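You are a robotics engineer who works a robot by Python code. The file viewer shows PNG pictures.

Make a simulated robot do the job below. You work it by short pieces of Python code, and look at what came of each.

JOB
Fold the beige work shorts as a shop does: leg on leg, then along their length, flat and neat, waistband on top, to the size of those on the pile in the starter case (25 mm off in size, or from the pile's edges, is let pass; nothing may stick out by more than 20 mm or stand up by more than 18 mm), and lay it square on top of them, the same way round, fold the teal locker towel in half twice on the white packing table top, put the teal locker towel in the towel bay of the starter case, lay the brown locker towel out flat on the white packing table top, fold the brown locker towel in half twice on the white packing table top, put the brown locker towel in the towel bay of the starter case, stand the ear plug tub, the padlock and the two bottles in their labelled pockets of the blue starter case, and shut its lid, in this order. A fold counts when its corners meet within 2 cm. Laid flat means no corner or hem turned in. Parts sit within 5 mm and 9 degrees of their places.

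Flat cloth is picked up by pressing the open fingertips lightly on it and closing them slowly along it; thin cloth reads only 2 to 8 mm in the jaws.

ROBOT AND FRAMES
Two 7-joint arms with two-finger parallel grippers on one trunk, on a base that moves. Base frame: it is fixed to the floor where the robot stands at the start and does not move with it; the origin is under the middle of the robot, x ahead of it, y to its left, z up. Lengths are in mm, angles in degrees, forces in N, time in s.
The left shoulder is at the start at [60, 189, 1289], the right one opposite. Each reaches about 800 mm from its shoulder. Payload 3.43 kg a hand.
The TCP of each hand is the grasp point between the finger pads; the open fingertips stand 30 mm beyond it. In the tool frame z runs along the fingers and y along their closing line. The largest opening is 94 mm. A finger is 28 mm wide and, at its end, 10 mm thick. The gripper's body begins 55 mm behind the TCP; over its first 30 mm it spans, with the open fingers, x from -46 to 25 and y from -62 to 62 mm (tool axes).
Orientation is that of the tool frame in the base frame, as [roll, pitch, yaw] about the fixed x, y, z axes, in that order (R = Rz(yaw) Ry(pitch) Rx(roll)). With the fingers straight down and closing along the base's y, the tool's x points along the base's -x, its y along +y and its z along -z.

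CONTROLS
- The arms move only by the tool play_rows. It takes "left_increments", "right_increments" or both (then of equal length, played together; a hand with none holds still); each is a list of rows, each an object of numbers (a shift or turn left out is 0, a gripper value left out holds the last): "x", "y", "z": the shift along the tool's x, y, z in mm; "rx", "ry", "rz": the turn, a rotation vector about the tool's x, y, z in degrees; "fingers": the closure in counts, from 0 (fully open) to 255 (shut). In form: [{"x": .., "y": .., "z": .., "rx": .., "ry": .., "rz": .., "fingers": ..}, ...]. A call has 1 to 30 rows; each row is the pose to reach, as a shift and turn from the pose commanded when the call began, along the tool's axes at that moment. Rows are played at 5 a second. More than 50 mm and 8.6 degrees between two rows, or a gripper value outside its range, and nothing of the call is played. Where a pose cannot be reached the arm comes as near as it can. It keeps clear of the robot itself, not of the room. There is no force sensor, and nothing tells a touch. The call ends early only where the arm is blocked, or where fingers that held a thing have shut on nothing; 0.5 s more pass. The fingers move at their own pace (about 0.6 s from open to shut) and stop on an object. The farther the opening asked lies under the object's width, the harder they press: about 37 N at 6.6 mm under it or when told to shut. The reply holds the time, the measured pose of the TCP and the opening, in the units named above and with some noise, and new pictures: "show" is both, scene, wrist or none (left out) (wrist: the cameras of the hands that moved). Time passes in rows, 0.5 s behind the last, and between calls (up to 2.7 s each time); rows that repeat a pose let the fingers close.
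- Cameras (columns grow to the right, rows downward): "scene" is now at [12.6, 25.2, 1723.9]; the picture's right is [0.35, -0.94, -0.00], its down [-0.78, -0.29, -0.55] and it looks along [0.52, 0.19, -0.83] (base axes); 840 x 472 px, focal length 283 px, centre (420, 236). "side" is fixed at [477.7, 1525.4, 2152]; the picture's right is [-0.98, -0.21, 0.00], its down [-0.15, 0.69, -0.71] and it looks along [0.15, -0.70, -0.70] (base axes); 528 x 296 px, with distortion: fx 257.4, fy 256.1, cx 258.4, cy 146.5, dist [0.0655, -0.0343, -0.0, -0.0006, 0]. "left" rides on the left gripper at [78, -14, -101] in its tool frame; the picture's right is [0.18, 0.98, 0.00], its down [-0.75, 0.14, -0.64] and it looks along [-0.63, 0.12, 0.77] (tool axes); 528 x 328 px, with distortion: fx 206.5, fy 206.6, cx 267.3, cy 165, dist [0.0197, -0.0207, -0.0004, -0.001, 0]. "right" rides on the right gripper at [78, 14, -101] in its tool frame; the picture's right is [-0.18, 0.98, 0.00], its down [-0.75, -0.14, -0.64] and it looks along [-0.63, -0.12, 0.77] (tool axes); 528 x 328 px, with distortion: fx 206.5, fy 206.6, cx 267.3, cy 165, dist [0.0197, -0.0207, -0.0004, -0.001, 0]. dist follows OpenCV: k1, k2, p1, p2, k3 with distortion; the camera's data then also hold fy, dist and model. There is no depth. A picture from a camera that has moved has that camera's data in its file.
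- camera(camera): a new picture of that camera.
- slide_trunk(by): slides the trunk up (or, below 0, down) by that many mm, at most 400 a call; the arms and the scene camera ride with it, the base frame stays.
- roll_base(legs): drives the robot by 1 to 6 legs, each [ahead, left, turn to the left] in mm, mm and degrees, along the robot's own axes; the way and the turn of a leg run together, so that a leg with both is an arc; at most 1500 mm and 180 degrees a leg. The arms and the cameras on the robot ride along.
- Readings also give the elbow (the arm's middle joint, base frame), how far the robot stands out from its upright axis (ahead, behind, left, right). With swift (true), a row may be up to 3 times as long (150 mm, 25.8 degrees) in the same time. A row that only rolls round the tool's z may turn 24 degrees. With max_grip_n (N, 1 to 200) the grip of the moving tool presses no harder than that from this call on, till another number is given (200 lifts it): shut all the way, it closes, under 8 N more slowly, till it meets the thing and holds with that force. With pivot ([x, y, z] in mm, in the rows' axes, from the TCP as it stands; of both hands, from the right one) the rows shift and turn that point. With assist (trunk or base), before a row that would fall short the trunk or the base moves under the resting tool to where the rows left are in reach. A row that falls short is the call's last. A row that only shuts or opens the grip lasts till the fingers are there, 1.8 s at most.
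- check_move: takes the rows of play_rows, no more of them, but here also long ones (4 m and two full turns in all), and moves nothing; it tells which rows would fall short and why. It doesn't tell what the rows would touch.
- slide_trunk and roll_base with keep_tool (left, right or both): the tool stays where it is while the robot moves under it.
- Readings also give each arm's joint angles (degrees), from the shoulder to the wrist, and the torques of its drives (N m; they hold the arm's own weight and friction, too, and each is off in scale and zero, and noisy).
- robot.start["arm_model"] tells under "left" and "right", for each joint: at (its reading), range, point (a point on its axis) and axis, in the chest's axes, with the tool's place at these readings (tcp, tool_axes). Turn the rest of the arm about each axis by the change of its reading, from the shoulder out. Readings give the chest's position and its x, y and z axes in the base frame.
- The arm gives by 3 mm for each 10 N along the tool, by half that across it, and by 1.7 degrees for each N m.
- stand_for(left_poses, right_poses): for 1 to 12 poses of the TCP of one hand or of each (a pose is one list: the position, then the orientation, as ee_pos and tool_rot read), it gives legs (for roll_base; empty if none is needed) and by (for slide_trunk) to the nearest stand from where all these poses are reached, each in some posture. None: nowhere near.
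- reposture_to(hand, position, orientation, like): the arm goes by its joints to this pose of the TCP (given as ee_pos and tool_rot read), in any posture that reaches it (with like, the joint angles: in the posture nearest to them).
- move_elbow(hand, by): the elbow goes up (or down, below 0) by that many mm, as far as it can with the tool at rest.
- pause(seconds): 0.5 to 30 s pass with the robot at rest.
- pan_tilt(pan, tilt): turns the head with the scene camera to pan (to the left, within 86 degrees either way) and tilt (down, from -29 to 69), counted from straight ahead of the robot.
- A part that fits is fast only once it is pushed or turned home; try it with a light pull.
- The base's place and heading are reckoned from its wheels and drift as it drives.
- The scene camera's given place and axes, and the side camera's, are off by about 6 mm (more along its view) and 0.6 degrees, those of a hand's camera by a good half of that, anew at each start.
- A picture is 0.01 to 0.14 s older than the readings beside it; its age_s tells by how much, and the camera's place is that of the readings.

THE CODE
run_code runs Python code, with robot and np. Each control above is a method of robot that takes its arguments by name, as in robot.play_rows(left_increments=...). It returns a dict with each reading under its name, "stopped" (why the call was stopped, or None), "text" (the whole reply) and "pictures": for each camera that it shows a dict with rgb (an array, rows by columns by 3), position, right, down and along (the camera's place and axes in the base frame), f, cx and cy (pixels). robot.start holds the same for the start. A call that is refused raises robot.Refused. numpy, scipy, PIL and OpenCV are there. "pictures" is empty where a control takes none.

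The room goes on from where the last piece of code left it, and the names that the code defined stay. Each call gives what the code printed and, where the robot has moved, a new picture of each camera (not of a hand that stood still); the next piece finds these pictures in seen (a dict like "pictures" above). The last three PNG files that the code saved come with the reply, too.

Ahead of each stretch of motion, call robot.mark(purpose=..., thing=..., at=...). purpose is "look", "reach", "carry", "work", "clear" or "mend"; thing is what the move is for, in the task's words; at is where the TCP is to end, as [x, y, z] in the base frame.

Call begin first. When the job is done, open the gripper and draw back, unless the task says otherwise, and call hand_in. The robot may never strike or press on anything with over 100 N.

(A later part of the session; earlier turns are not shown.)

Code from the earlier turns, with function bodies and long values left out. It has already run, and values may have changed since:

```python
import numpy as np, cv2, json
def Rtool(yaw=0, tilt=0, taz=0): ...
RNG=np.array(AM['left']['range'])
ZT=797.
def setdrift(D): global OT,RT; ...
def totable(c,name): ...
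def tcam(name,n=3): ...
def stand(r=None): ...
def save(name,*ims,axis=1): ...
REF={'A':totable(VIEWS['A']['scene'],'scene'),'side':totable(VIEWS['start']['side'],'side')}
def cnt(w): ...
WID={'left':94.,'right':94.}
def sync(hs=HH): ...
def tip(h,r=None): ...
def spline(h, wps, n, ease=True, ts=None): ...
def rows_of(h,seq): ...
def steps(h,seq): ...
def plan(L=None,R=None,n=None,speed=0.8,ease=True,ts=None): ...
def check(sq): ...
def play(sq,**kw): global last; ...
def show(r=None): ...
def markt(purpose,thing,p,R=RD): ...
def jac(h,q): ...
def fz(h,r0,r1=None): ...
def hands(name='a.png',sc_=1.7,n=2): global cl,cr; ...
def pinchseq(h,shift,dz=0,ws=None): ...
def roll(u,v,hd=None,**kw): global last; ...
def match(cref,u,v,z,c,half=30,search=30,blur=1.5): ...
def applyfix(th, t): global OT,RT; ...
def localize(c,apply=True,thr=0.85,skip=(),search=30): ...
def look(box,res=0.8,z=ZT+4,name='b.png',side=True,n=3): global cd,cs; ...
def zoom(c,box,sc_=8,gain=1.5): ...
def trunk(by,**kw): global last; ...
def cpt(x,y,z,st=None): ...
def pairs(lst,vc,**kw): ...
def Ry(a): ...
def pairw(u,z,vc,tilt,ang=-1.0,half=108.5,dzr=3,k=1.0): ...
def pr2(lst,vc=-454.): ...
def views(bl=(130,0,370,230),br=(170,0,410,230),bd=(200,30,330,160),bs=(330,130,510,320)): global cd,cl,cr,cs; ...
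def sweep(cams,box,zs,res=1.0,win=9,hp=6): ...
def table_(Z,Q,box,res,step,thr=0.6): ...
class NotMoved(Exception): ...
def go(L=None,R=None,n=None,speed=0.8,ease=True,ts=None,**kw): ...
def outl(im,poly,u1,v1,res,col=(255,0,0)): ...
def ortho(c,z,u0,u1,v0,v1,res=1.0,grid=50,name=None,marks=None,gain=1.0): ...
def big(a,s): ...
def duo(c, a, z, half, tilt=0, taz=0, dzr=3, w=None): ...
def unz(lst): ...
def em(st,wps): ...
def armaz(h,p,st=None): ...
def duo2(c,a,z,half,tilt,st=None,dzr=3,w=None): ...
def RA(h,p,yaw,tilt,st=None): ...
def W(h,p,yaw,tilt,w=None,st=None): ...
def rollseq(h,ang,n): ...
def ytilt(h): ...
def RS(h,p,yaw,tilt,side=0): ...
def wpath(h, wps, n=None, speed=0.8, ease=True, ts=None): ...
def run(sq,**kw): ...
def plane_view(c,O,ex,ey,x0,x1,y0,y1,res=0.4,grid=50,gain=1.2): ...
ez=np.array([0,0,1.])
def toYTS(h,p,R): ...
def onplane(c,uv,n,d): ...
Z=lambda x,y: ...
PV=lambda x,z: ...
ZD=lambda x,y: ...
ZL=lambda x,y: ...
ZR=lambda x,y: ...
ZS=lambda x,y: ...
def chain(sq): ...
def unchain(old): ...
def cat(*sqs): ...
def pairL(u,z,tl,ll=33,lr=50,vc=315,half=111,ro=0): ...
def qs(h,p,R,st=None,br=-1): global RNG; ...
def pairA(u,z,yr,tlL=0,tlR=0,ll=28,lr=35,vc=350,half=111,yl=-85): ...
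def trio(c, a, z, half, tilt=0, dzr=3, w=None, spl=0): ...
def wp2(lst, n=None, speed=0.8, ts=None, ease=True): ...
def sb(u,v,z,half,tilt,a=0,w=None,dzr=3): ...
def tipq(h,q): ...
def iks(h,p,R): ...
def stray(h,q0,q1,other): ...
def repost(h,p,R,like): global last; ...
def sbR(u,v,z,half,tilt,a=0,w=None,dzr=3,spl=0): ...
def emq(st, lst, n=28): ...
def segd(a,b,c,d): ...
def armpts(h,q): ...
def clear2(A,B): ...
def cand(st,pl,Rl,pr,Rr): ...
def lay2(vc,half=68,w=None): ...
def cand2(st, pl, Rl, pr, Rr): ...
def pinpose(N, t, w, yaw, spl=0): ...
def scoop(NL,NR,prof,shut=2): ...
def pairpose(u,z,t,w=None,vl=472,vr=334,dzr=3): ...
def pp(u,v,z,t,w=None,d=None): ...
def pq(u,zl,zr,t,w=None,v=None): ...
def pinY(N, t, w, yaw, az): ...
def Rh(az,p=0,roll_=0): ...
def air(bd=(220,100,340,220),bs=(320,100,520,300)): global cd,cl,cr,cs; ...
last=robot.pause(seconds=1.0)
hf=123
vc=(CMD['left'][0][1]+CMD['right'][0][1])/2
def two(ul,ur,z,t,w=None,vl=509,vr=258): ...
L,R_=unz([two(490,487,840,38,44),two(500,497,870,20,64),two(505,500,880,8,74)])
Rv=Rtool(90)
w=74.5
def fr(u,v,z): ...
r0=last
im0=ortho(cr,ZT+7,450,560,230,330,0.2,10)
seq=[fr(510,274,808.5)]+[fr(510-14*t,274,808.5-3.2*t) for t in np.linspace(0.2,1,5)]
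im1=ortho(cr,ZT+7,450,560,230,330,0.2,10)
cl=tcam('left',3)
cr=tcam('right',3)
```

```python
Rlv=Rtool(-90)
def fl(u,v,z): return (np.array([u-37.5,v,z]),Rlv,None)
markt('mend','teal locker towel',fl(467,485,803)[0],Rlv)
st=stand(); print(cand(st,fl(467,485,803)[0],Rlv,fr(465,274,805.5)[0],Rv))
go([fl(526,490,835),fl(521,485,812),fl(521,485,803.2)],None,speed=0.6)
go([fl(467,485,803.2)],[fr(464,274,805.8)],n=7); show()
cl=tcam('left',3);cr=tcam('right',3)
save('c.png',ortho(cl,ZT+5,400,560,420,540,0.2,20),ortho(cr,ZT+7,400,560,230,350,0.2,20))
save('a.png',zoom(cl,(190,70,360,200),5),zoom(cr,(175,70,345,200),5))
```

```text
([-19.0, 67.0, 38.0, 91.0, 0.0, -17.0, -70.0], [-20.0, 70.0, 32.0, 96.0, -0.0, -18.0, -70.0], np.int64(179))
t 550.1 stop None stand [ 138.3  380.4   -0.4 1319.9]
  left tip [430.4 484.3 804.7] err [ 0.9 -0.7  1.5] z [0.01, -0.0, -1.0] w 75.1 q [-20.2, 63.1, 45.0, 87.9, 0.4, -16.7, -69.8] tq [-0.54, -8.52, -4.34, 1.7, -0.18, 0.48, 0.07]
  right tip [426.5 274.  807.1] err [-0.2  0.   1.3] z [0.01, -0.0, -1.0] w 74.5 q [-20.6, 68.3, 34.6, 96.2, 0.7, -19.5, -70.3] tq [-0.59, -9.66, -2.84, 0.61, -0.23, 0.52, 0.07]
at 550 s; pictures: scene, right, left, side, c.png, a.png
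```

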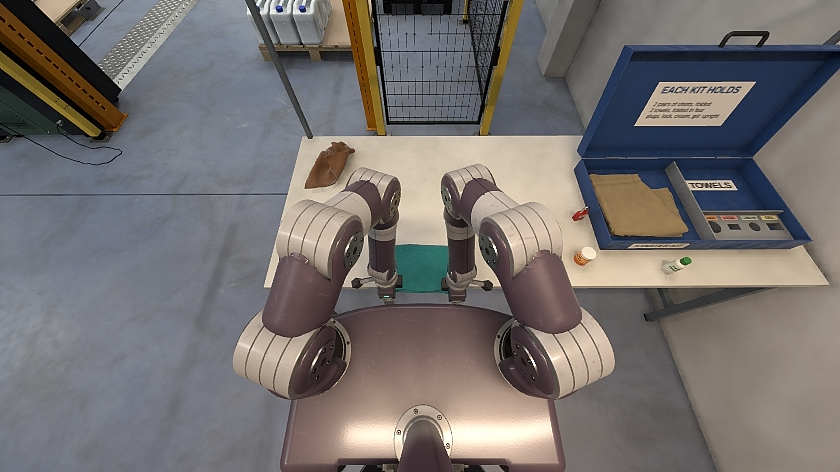

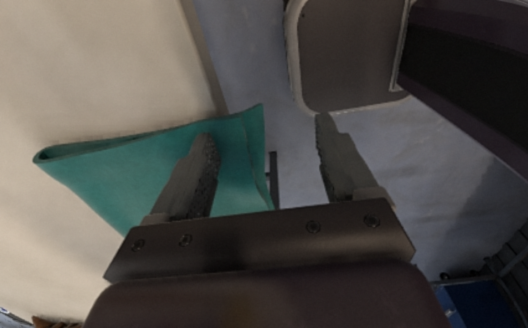

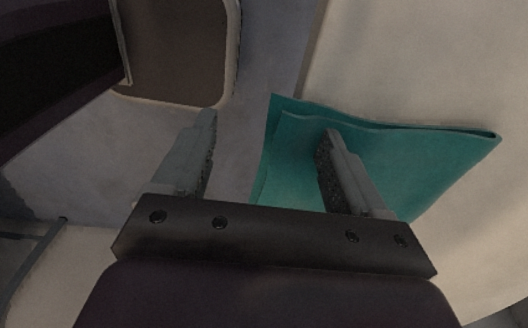

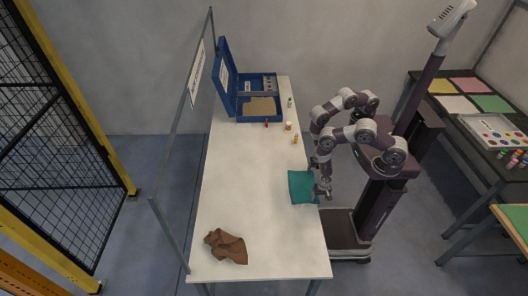

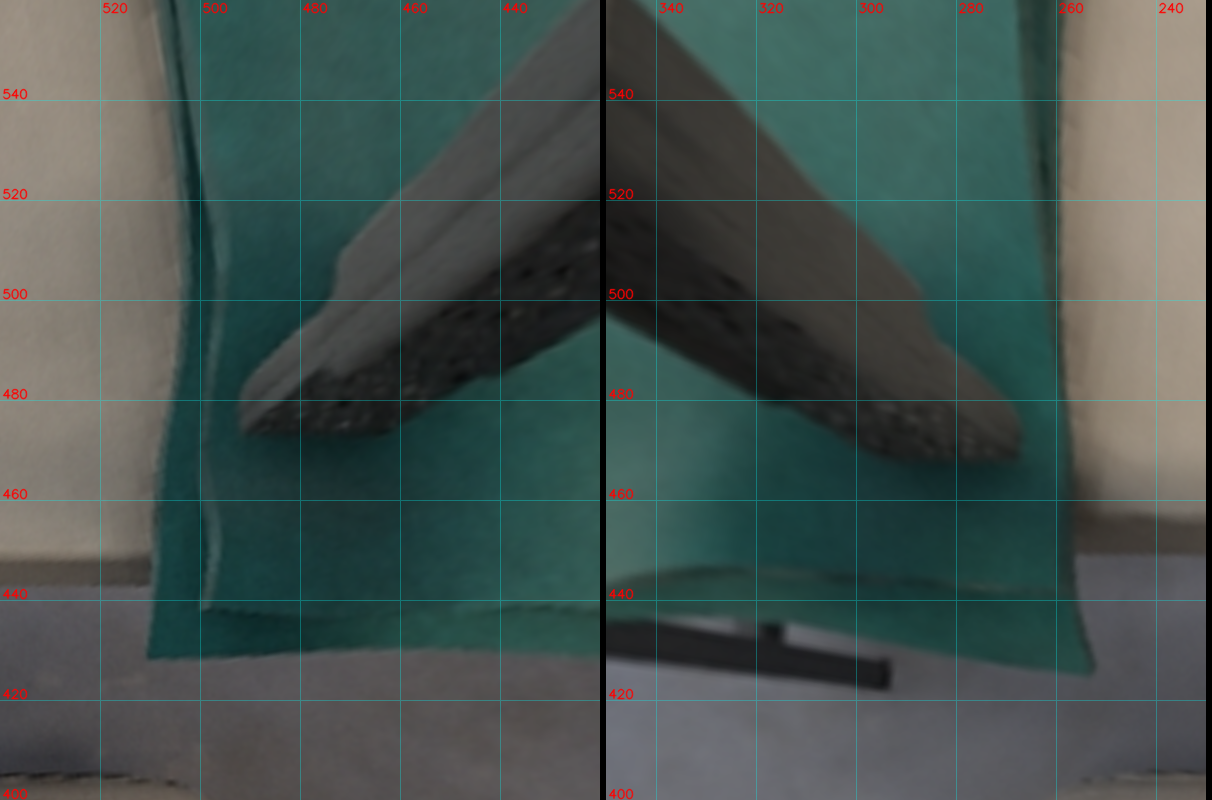

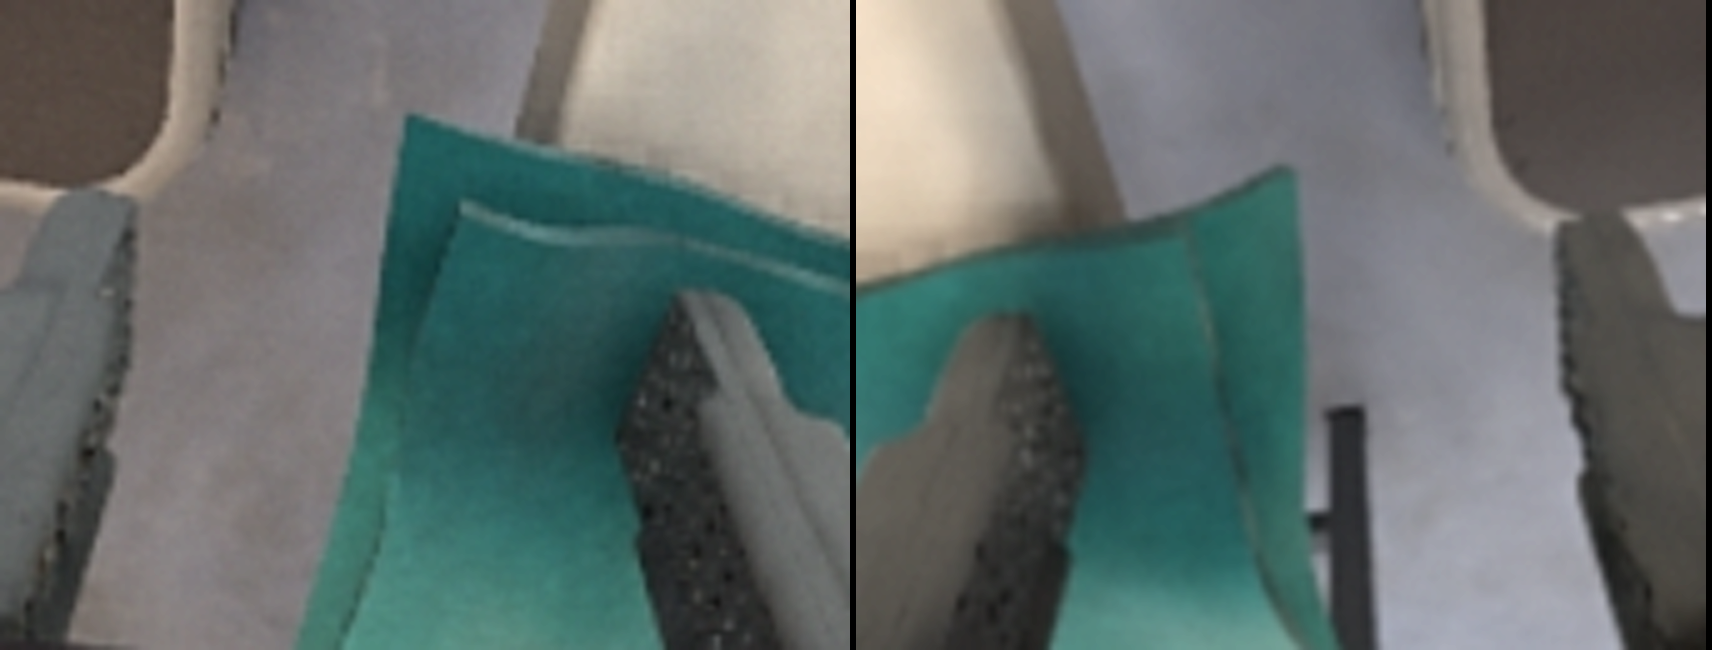

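```python
print(np.round(RNG).tolist())
go([fl(459,485,803.2),fl(459,485,815),fl(455,488,850)],[fr(461,274,805.8),fr(461,274,818),fr(457,272,853)],n=7,ts=[0.4,0.62,1])
roll(-60,382,0)
cs=localize(tcam('scene',4),search=45,skip=('shNL',)); sync(); show()
st=stand()
for u,z,t in [(400,830,90),(435,806,90),(440,870,80)]:
    a,b=sbR(u,vc,z,115,t); print(u,z,t,cand(st,a[0],a[1],b[0],b[1]))
look((380,720,200,580),0.6)
```

```text
[[-129.0, 129.0], [-18.0, 155.0], [-26.0, 95.0], [2.0, 147.0], [-164.0, 164.0], [-115.0, 55.0], [-172.0, 172.0]]
fix deg 0.13 [-0.4 -0.2] [('towL 0.88', [0.1, -1.0]), ('towR 0.95', [-0.1, 1.0])]
t 554.1 stop None stand [ -63.   379.5    0.5 1319.8]
  left tip [213.5 492.5 850.7] err [0. 0. 0.] z [0.0, -0.0, -1.0] w 75.1 q [-20.2, 52.9, 47.0, 97.7, -0.1, -17.9, -69.3] tq [0.61, -9.91, -6.8, 1.06, -0.06, 0.09, -0.01]
  right tip [217.7 275.7 853.8] err [0. 0. 0.] z [0.0, 0.0, -1.0] w 74.5 q [-20.6, 58.7, 36.0, 105.1, 0.3, -20.0, -69.9] tq [-0.4, -10.73, -3.67, -0.24, -0.22, 0.12, 0.02]
400 830 90 ([-23.0, 114.0, 35.0, 41.0, 23.0, -99.0, -86.0], [-24.0, 114.0, 32.0, 45.0, 25.0, -100.0, -85.0], np.int64(217))
435 806 90 ([-19.0, 126.0, 20.0, 36.0, 19.0, -91.0, -90.0], [-20.0, 123.0, 28.0, 29.0, 21.0, -90.0, -90.0], np.int64(230))
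440 870 80 ([-19.0, 90.0, 44.0, 57.0, 18.0, -91.0, -86.0], [-20.0, 93.0, 35.0, 66.0, 20.0, -94.0, -85.0], np.int64(212))
at 554 s; pictures: scene, right, left, side, b.png
```

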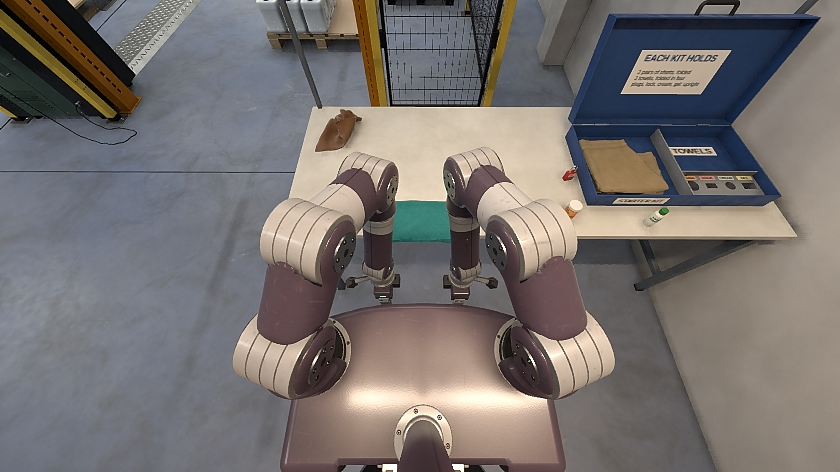

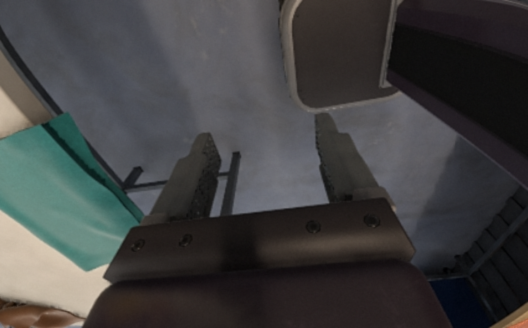

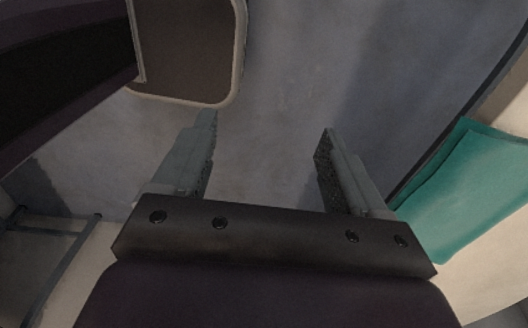

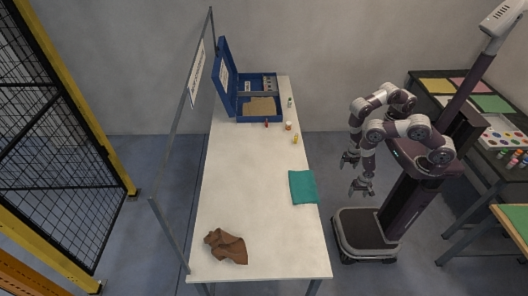

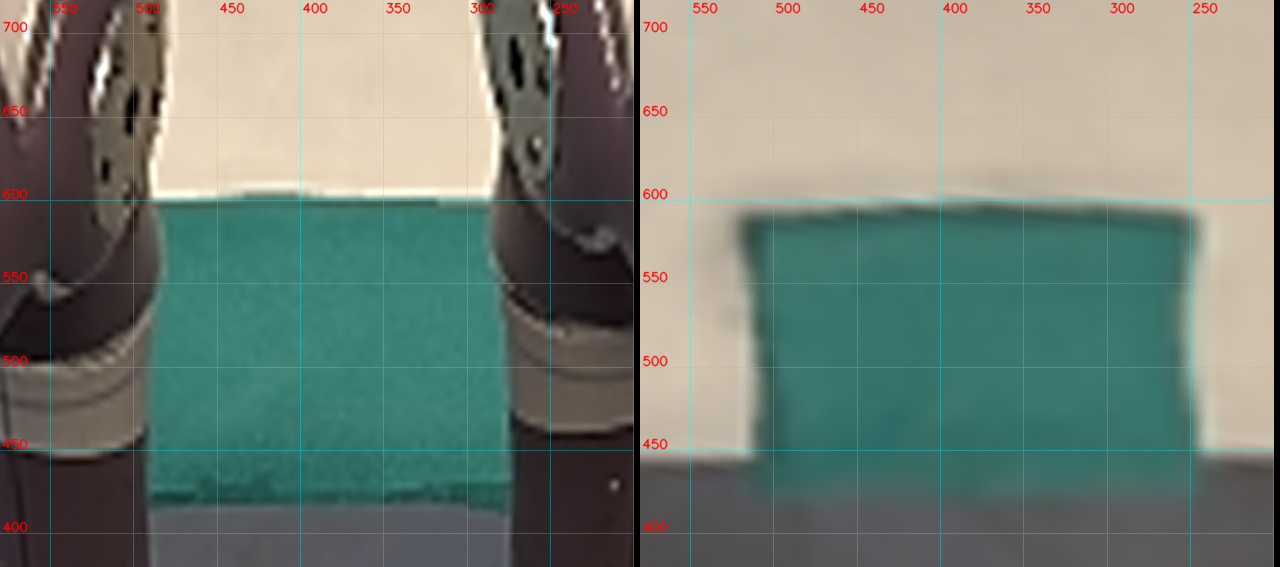

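```python
def lv(pl,pr,t=90,w=None): return (np.array(pl,float),Ry(-t)@Rtool(-90),w),(np.array(pr,float),Ry(-t)@Rtool(90),w)
markt('mend','teal locker towel',[405,380,828],Ry(-90)@Rtool(-90))
L,R_=unz([lv((320,491,842),(323,272,845),45,45),lv((402,490,828),(408,270,831),90,24)])
go(L,R_,speed=0.8); show()
cl=tcam('left',4);cr=tcam('right',4)
save('a.png',zoom(cl,(190,70,340,200),6),zoom(cr,(190,70,340,200),6))
```

```text
Traceback (most recent call last):
  File "code246", line 4, in <module>
    go(L,R_,speed=0.8); show()
    ~~^^^^^^^^^^^^^^^^
  File "code49", line 5, in go
    if 'every row is in reach' not in t: raise NotMoved(t)
                                         ^^^^^^^^^^^^^^^^^
NotMoved: left hand would fall short: row 17 (row 17: the arm would meet the robot's body; short by 3.0 mm and 2.0 degrees; the last pose is in reach with the trunk moved by -50.0 mm; with assist the robot looks for a place from which the rows are in reach)
at 554 s; pictures: scene, side
```

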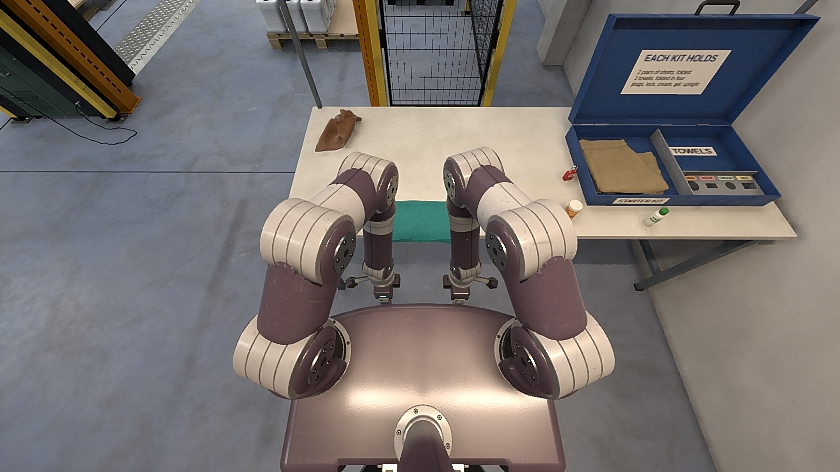

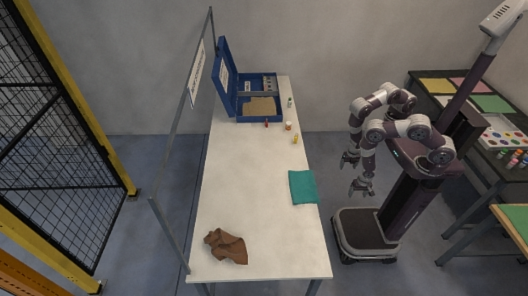

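```python
st=stand()
for cz in (1260,1230,1200):
  for u,z,t in [(402,828,90),(440,806,90),(440,870,85)]:
    a,b=sbR(u,vc,z,112,t); print(cz,u,z,t,cand((st[0],st[1],st[2],cz),a[0],a[1],b[0],b[1]))
# the same check by the robot: raise the targets by the planned trunk drop
for dz in (70,90,110):
    L,R_=unz([lv((320,491,842+dz),(323,272,845+dz),45,45),lv((402,490,828+dz),(408,270,831+dz),90,24),lv((440,490,806+dz),(448,270,809+dz),90,24),lv((430,490,870+dz),(430,270,873+dz),85,24)])
    print(dz,check(plan(L,R_,speed=0.9)))
```

```text
1260 402 828 90 ([-23.0, 96.0, 45.0, 55.0, 24.0, -105.0, -84.0], [-25.0, 99.0, 36.0, 64.0, 27.0, -107.0, -82.0], np.int64(185))
1260 440 806 90 ([-20.0, 102.0, 41.0, 43.0, 19.0, -96.0, -88.0], [-21.0, 105.0, 31.0, 55.0, 21.0, -100.0, -86.0], np.int64(220))
1260 440 870 85 ([-19.0, 82.0, 45.0, 68.0, 19.0, -100.0, -85.0], [-21.0, 85.0, 38.0, 76.0, 21.0, -102.0, -84.0], np.int64(194))
1230 402 828 90 ([-23.0, 90.0, 44.0, 66.0, 24.0, -109.0, -82.0], [-25.0, 93.0, 36.0, 73.0, 27.0, -110.0, -80.0], np.int64(170))
1230 440 806 90 ([-20.0, 93.0, 46.0, 51.0, 19.0, -99.0, -87.0], [-21.0, 96.0, 36.0, 61.0, 22.0, -102.0, -85.0], np.int64(210))
1230 440 870 85 ([-19.0, 76.0, 45.0, 77.0, 19.0, -102.0, -84.0], [-21.0, 79.0, 38.0, 83.0, 22.0, -103.0, -83.0], np.int64(188))
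1200 402 828 90 ([-23.0, 85.0, 43.0, 75.0, 25.0, -111.0, -81.0], [-25.0, 88.0, 36.0, 82.0, 28.0, -113.0, -79.0], np.int64(160))
1200 440 806 90 ([-20.0, 88.0, 44.0, 63.0, 20.0, -103.0, -85.0], [-21.0, 90.0, 35.0, 71.0, 22.0, -105.0, -84.0], np.int64(198))
1200 440 870 85 ([-19.0, 70.0, 45.0, 84.0, 19.0, -103.0, -84.0], [-21.0, 73.0, 38.0, 90.0, 22.0, -104.0, -82.0], np.int64(184))
70 every row is in reach
90 every row is in reach
110 every row is in reach
at 554 s; pictures: scene, side
```

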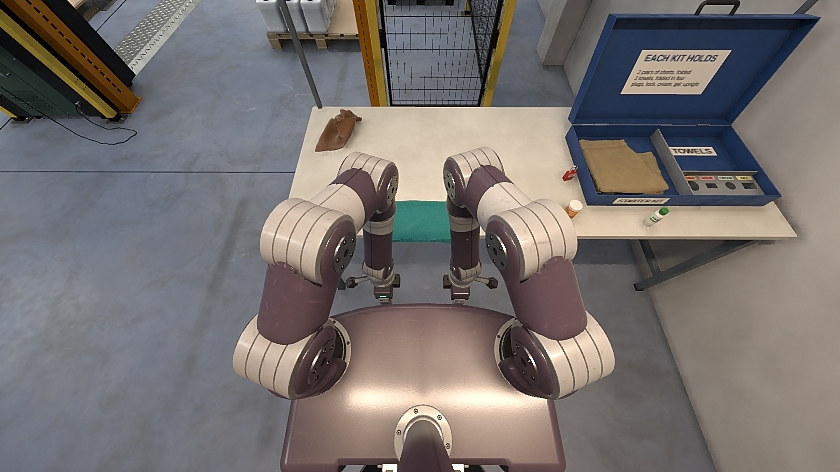

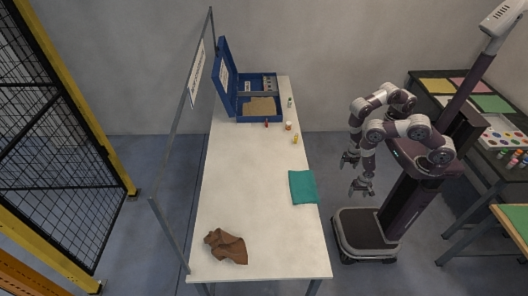

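```python
trunk(-75)
L,R_=unz([lv((320,491,808),(323,272,811),45,45),lv((402,490,828),(408,270,831),90,24)])
go(L,R_,speed=0.8); show()
cl=tcam('left',4);cr=tcam('right',4)
save('a.png',zoom(cl,(190,70,340,200),6),zoom(cr,(190,70,340,200),6))
```

```text
t 559.4 stop None stand [ -62.9  379.6    0.5 1249.1]
  left tip [401.6 489.7 828. ] err [-0.4 -0.3 -0. ] z [1.0, 0.0, -0.0] w 25.2 q [-26.1, 90.3, 53.9, 51.0, 26.6, -103.6, -83.3] tq [-0.07, -10.62, -3.62, 0.52, 0.1, -1.08, -0.07]
  right tip [407.5 270.2 830.7] err [-0.5  0.2 -0.3] z [1.0, -0.0, 0.01] w 24.5 q [-24.1, 93.4, 44.9, 59.5, 25.8, -106.5, -82.3] tq [-0.41, -11.15, -2.78, -0.75, -0.04, -1.2, -0.02]
at 559 s; pictures: scene, right, left, side, a.png
```

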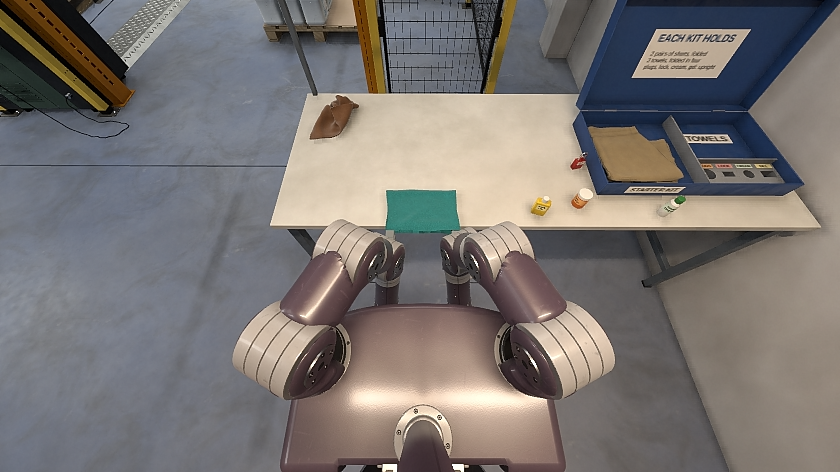

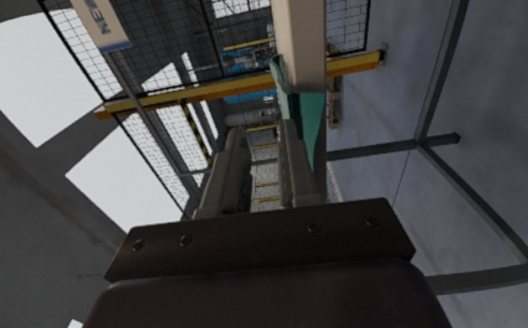

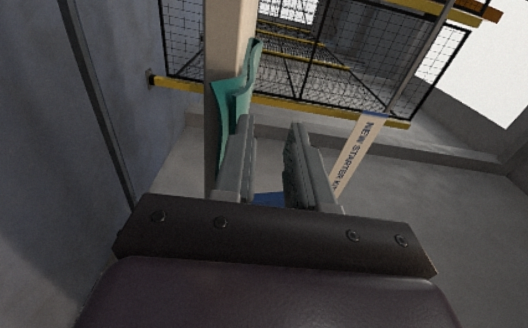

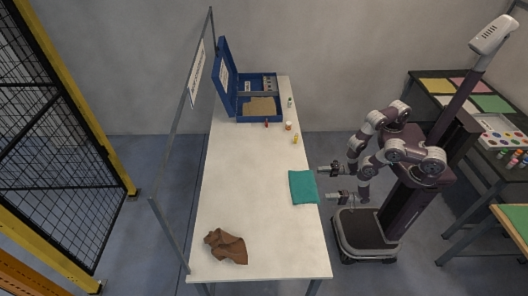

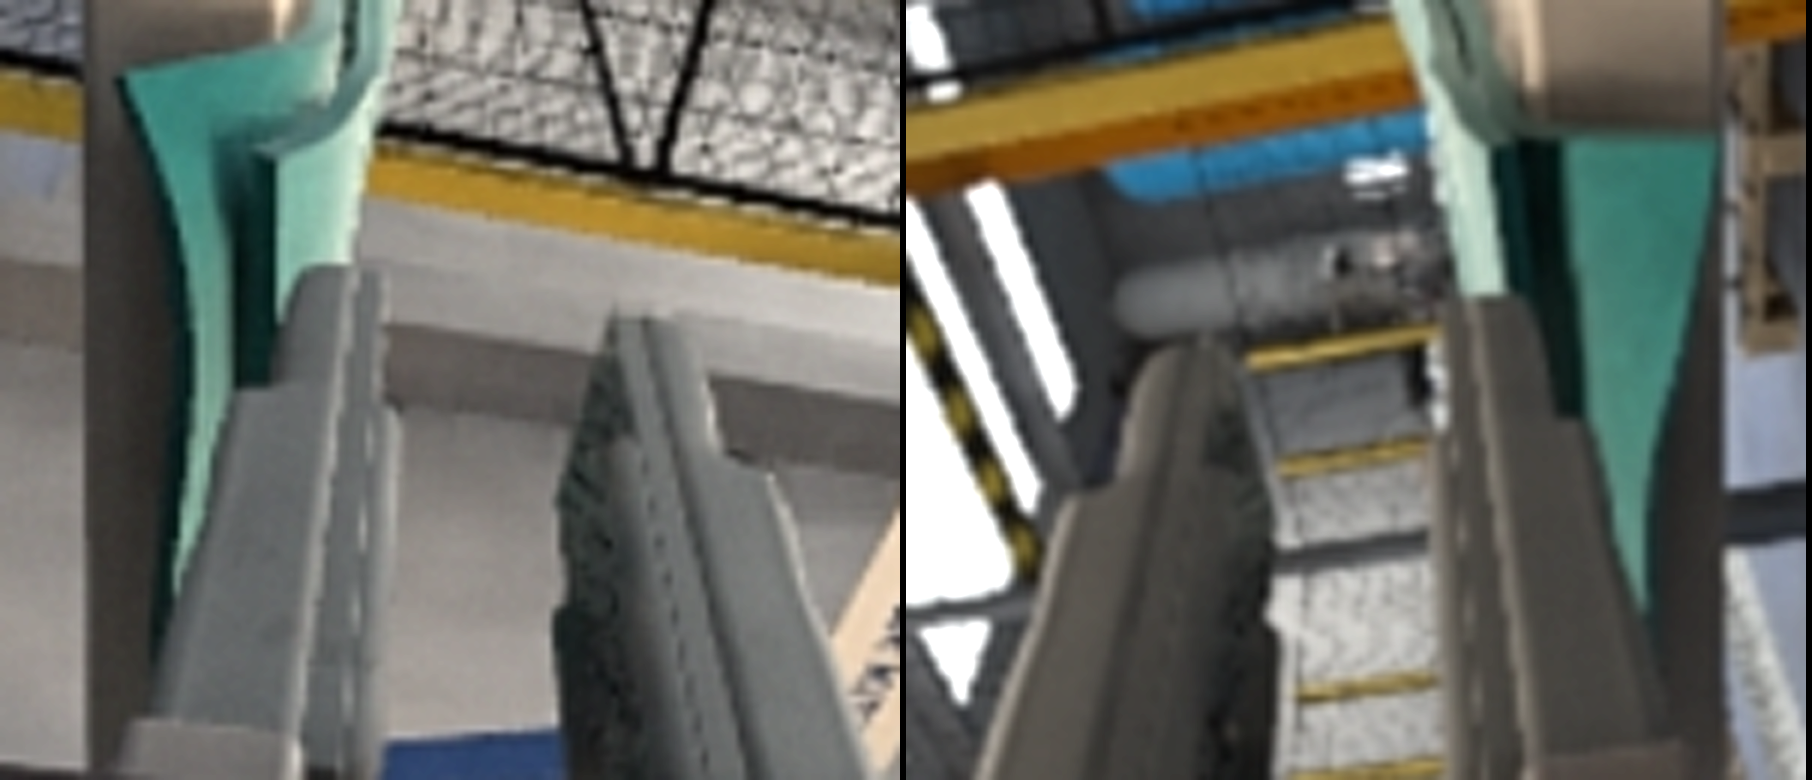

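```python
ex=np.array([1.,0,0])
def sidev(name='c.png',vl=499,vr=258,u0=380,u1=480,z0=765,z1=850):
    save(name,plane_view(cl,np.array([0,vl,0.]),ex,ez,u0,u1,z0,z1,0.11,10,1.4),plane_view(cr,np.array([0,vr,0.]),ex,ez,u0,u1,z0,z1,0.11,10,1.4))
sidev()
look((380,680,200,580),0.5,side=False)
```

```text
at 559 s; pictures: c.png, b.png
```

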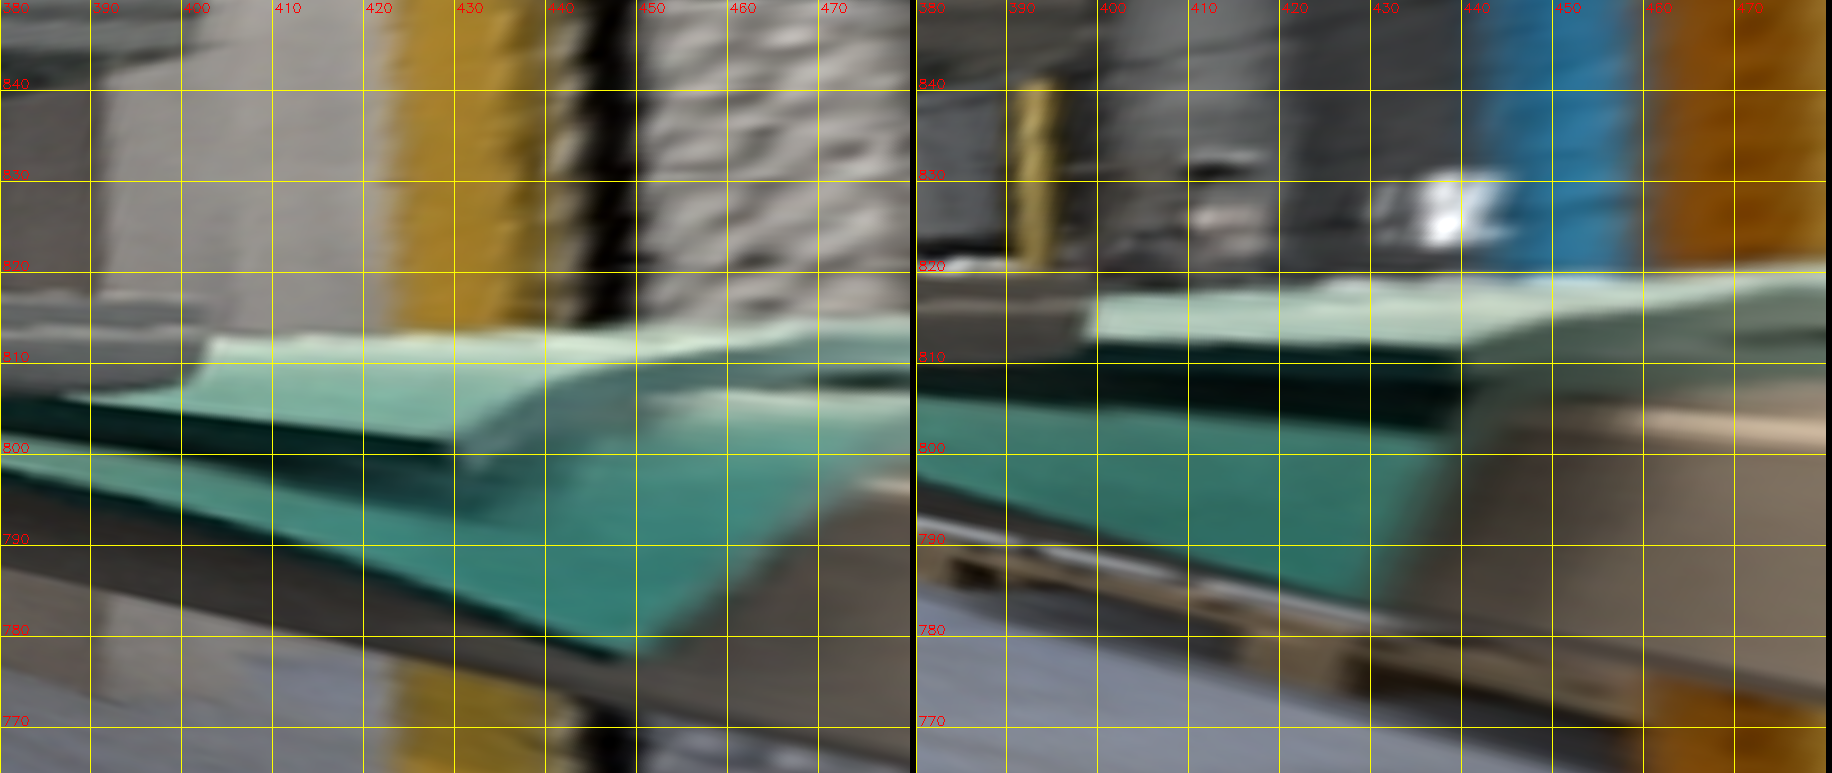

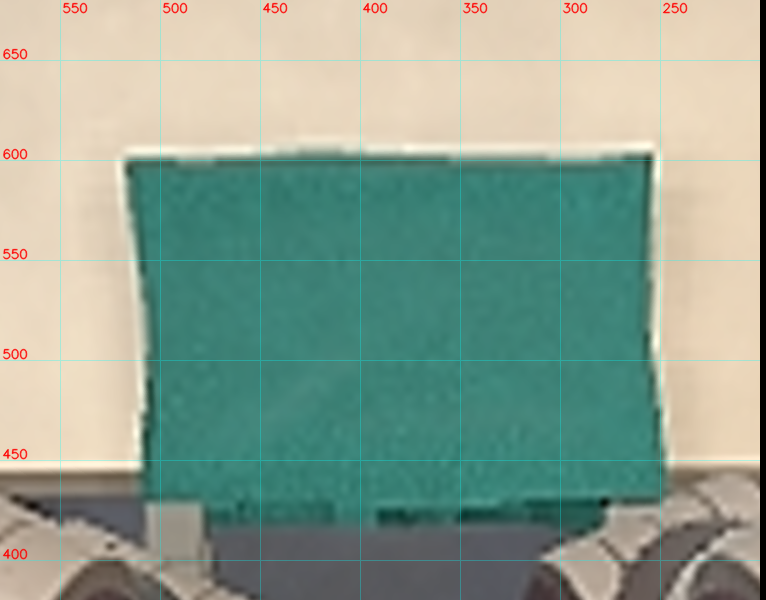

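```python
L,R_=unz([lv((410,490,812),(416,268,821)),lv((420,490,808),(426,268,817.5)),lv((435,490,808.5),(441,268,818))])
go(L,R_,n=7); show()
cl=tcam('left',4);cr=tcam('right',4)
save('a.png',zoom(cl,(200,75,320,175),7.5),zoom(cr,(210,75,330,175),7.5))
sidev(u0=400,u1=500)
look((380,680,200,580),0.5,side=False)
```

```text
t 561.1 stop None stand [ -62.9  379.6    0.5 1249.1]
  left tip [434.7 489.7 808.3] err [-0.3 -0.3 -0.2] z [1.0, 0.0, -0.0] w 25.2 q [-22.3, 96.5, 47.3, 45.0, 22.2, -98.0, -86.7] tq [-0.4, -11.34, -4.13, -0.43, 0.06, -1.03, 0.09]
  right tip [441.  267.8 818.2] err [-0.  -0.2  0.2] z [1.0, -0.0, 0.0] w 24.5 q [-19.9, 97.0, 40.2, 54.8, 20.9, -101.5, -85.7] tq [-0.7, -11.79, -2.2, -1.85, -0.07, -1.25, 0.03]
at 561 s; pictures: scene, right, left, side, a.png, c.png, b.png
```

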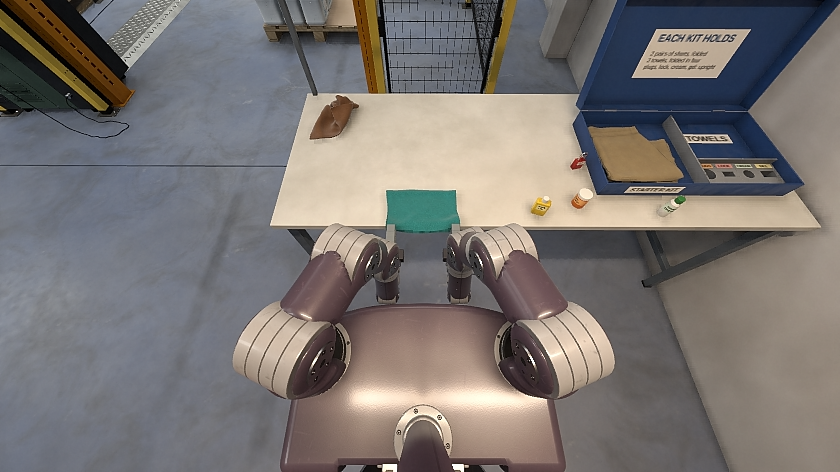

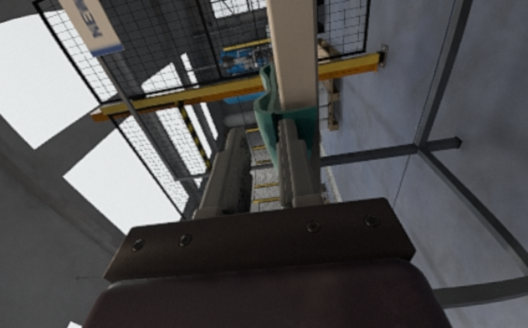

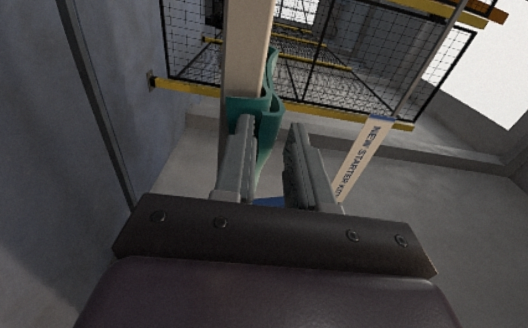

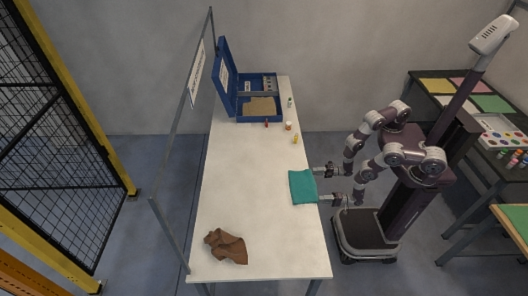

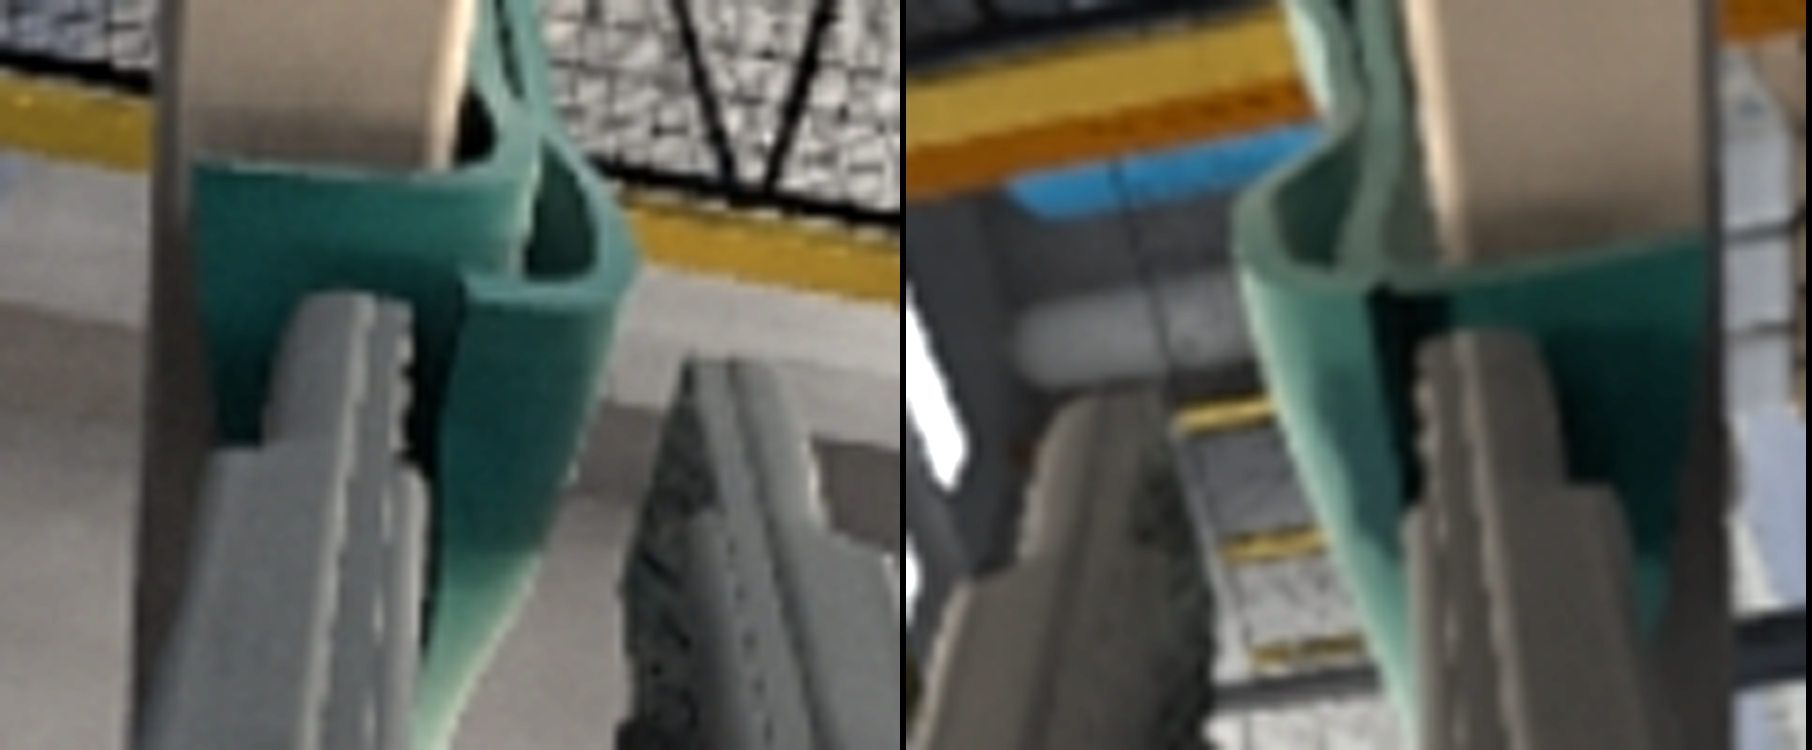

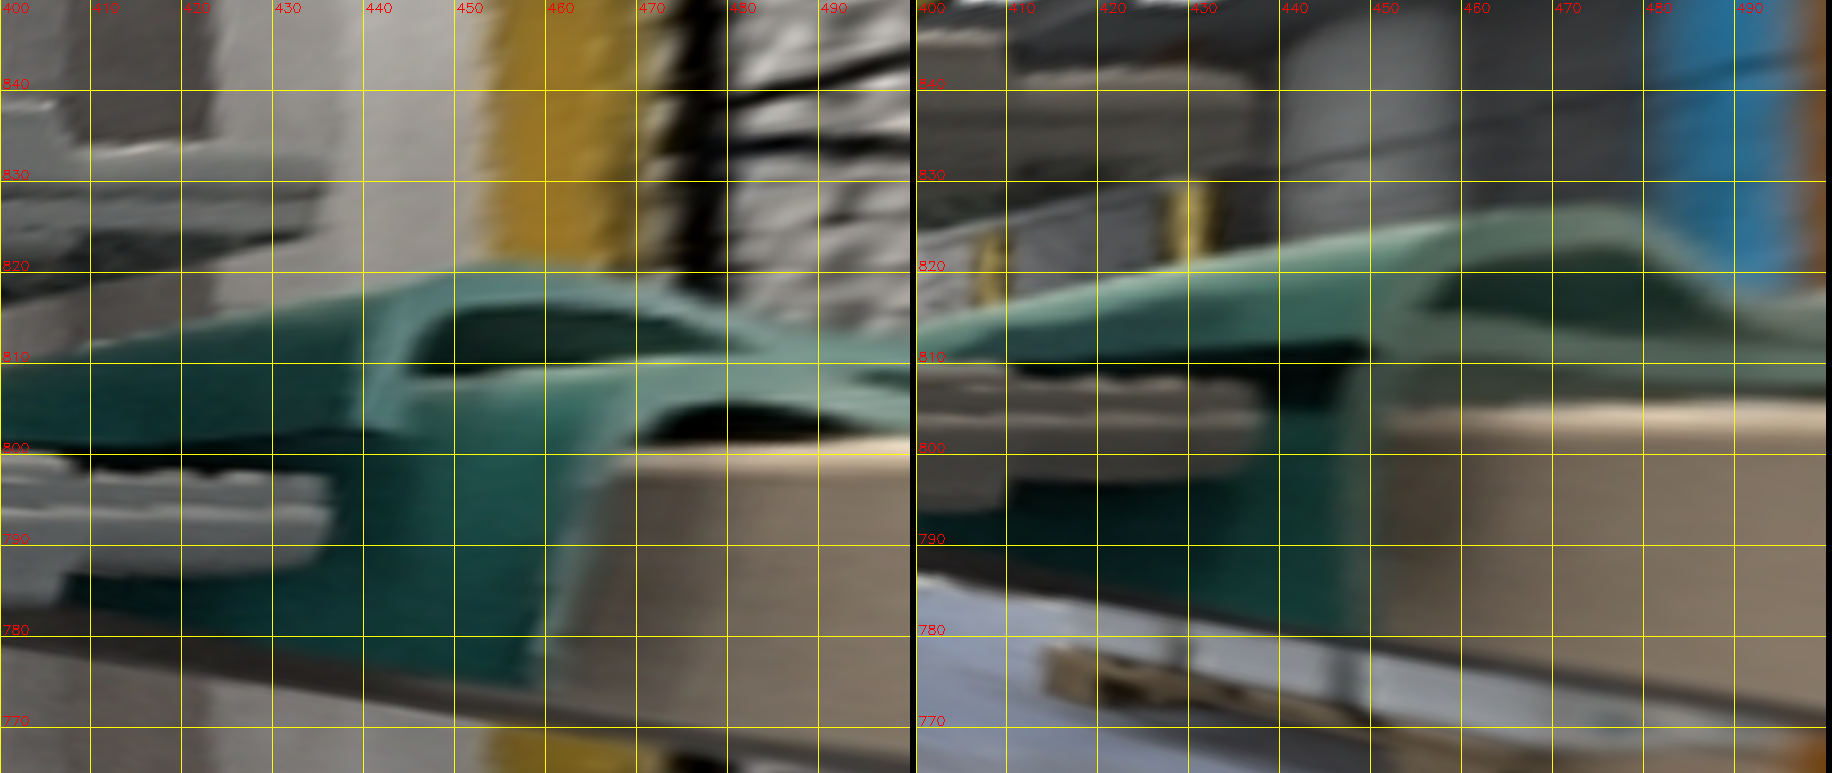

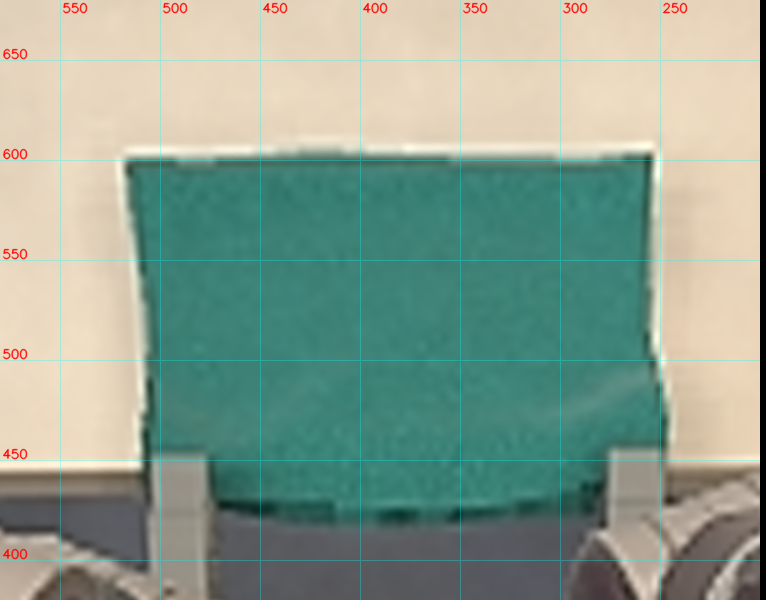

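```python
L,R_=unz([lv((433.5,490,799.5),(439.5,268,809))])
go(L,R_,n=3); show()
cl=tcam('left',4);cr=tcam('right',4)
save('a.png',zoom(cl,(200,75,320,175),7.5),zoom(cr,(210,75,330,175),7.5))
sidev(u0=400,u1=500)
```

```text
t 562.1 stop None stand [ -62.9  379.6    0.5 1249.1]
  left tip [433.5 490.  799.9] err [-0.  -0.   0.4] z [1.0, 0.0, -0.0] w 25.2 q [-22.4, 99.1, 45.9, 43.2, 22.4, -97.4, -86.9] tq [-0.91, -10.36, -5.2, -0.48, 0.19, -0.98, 0.05]
  right tip [439.5 267.7 809.2] err [ 0.  -0.3  0.2] z [1.0, -0.0, 0.0] w 24.5 q [-20.0, 99.5, 39.1, 52.7, 20.9, -100.8, -86.0] tq [-0.64, -11.87, -3.22, -1.37, -0.02, -1.2, 0.0]
at 562 s; pictures: scene, right, left, side, a.png, c.png
```

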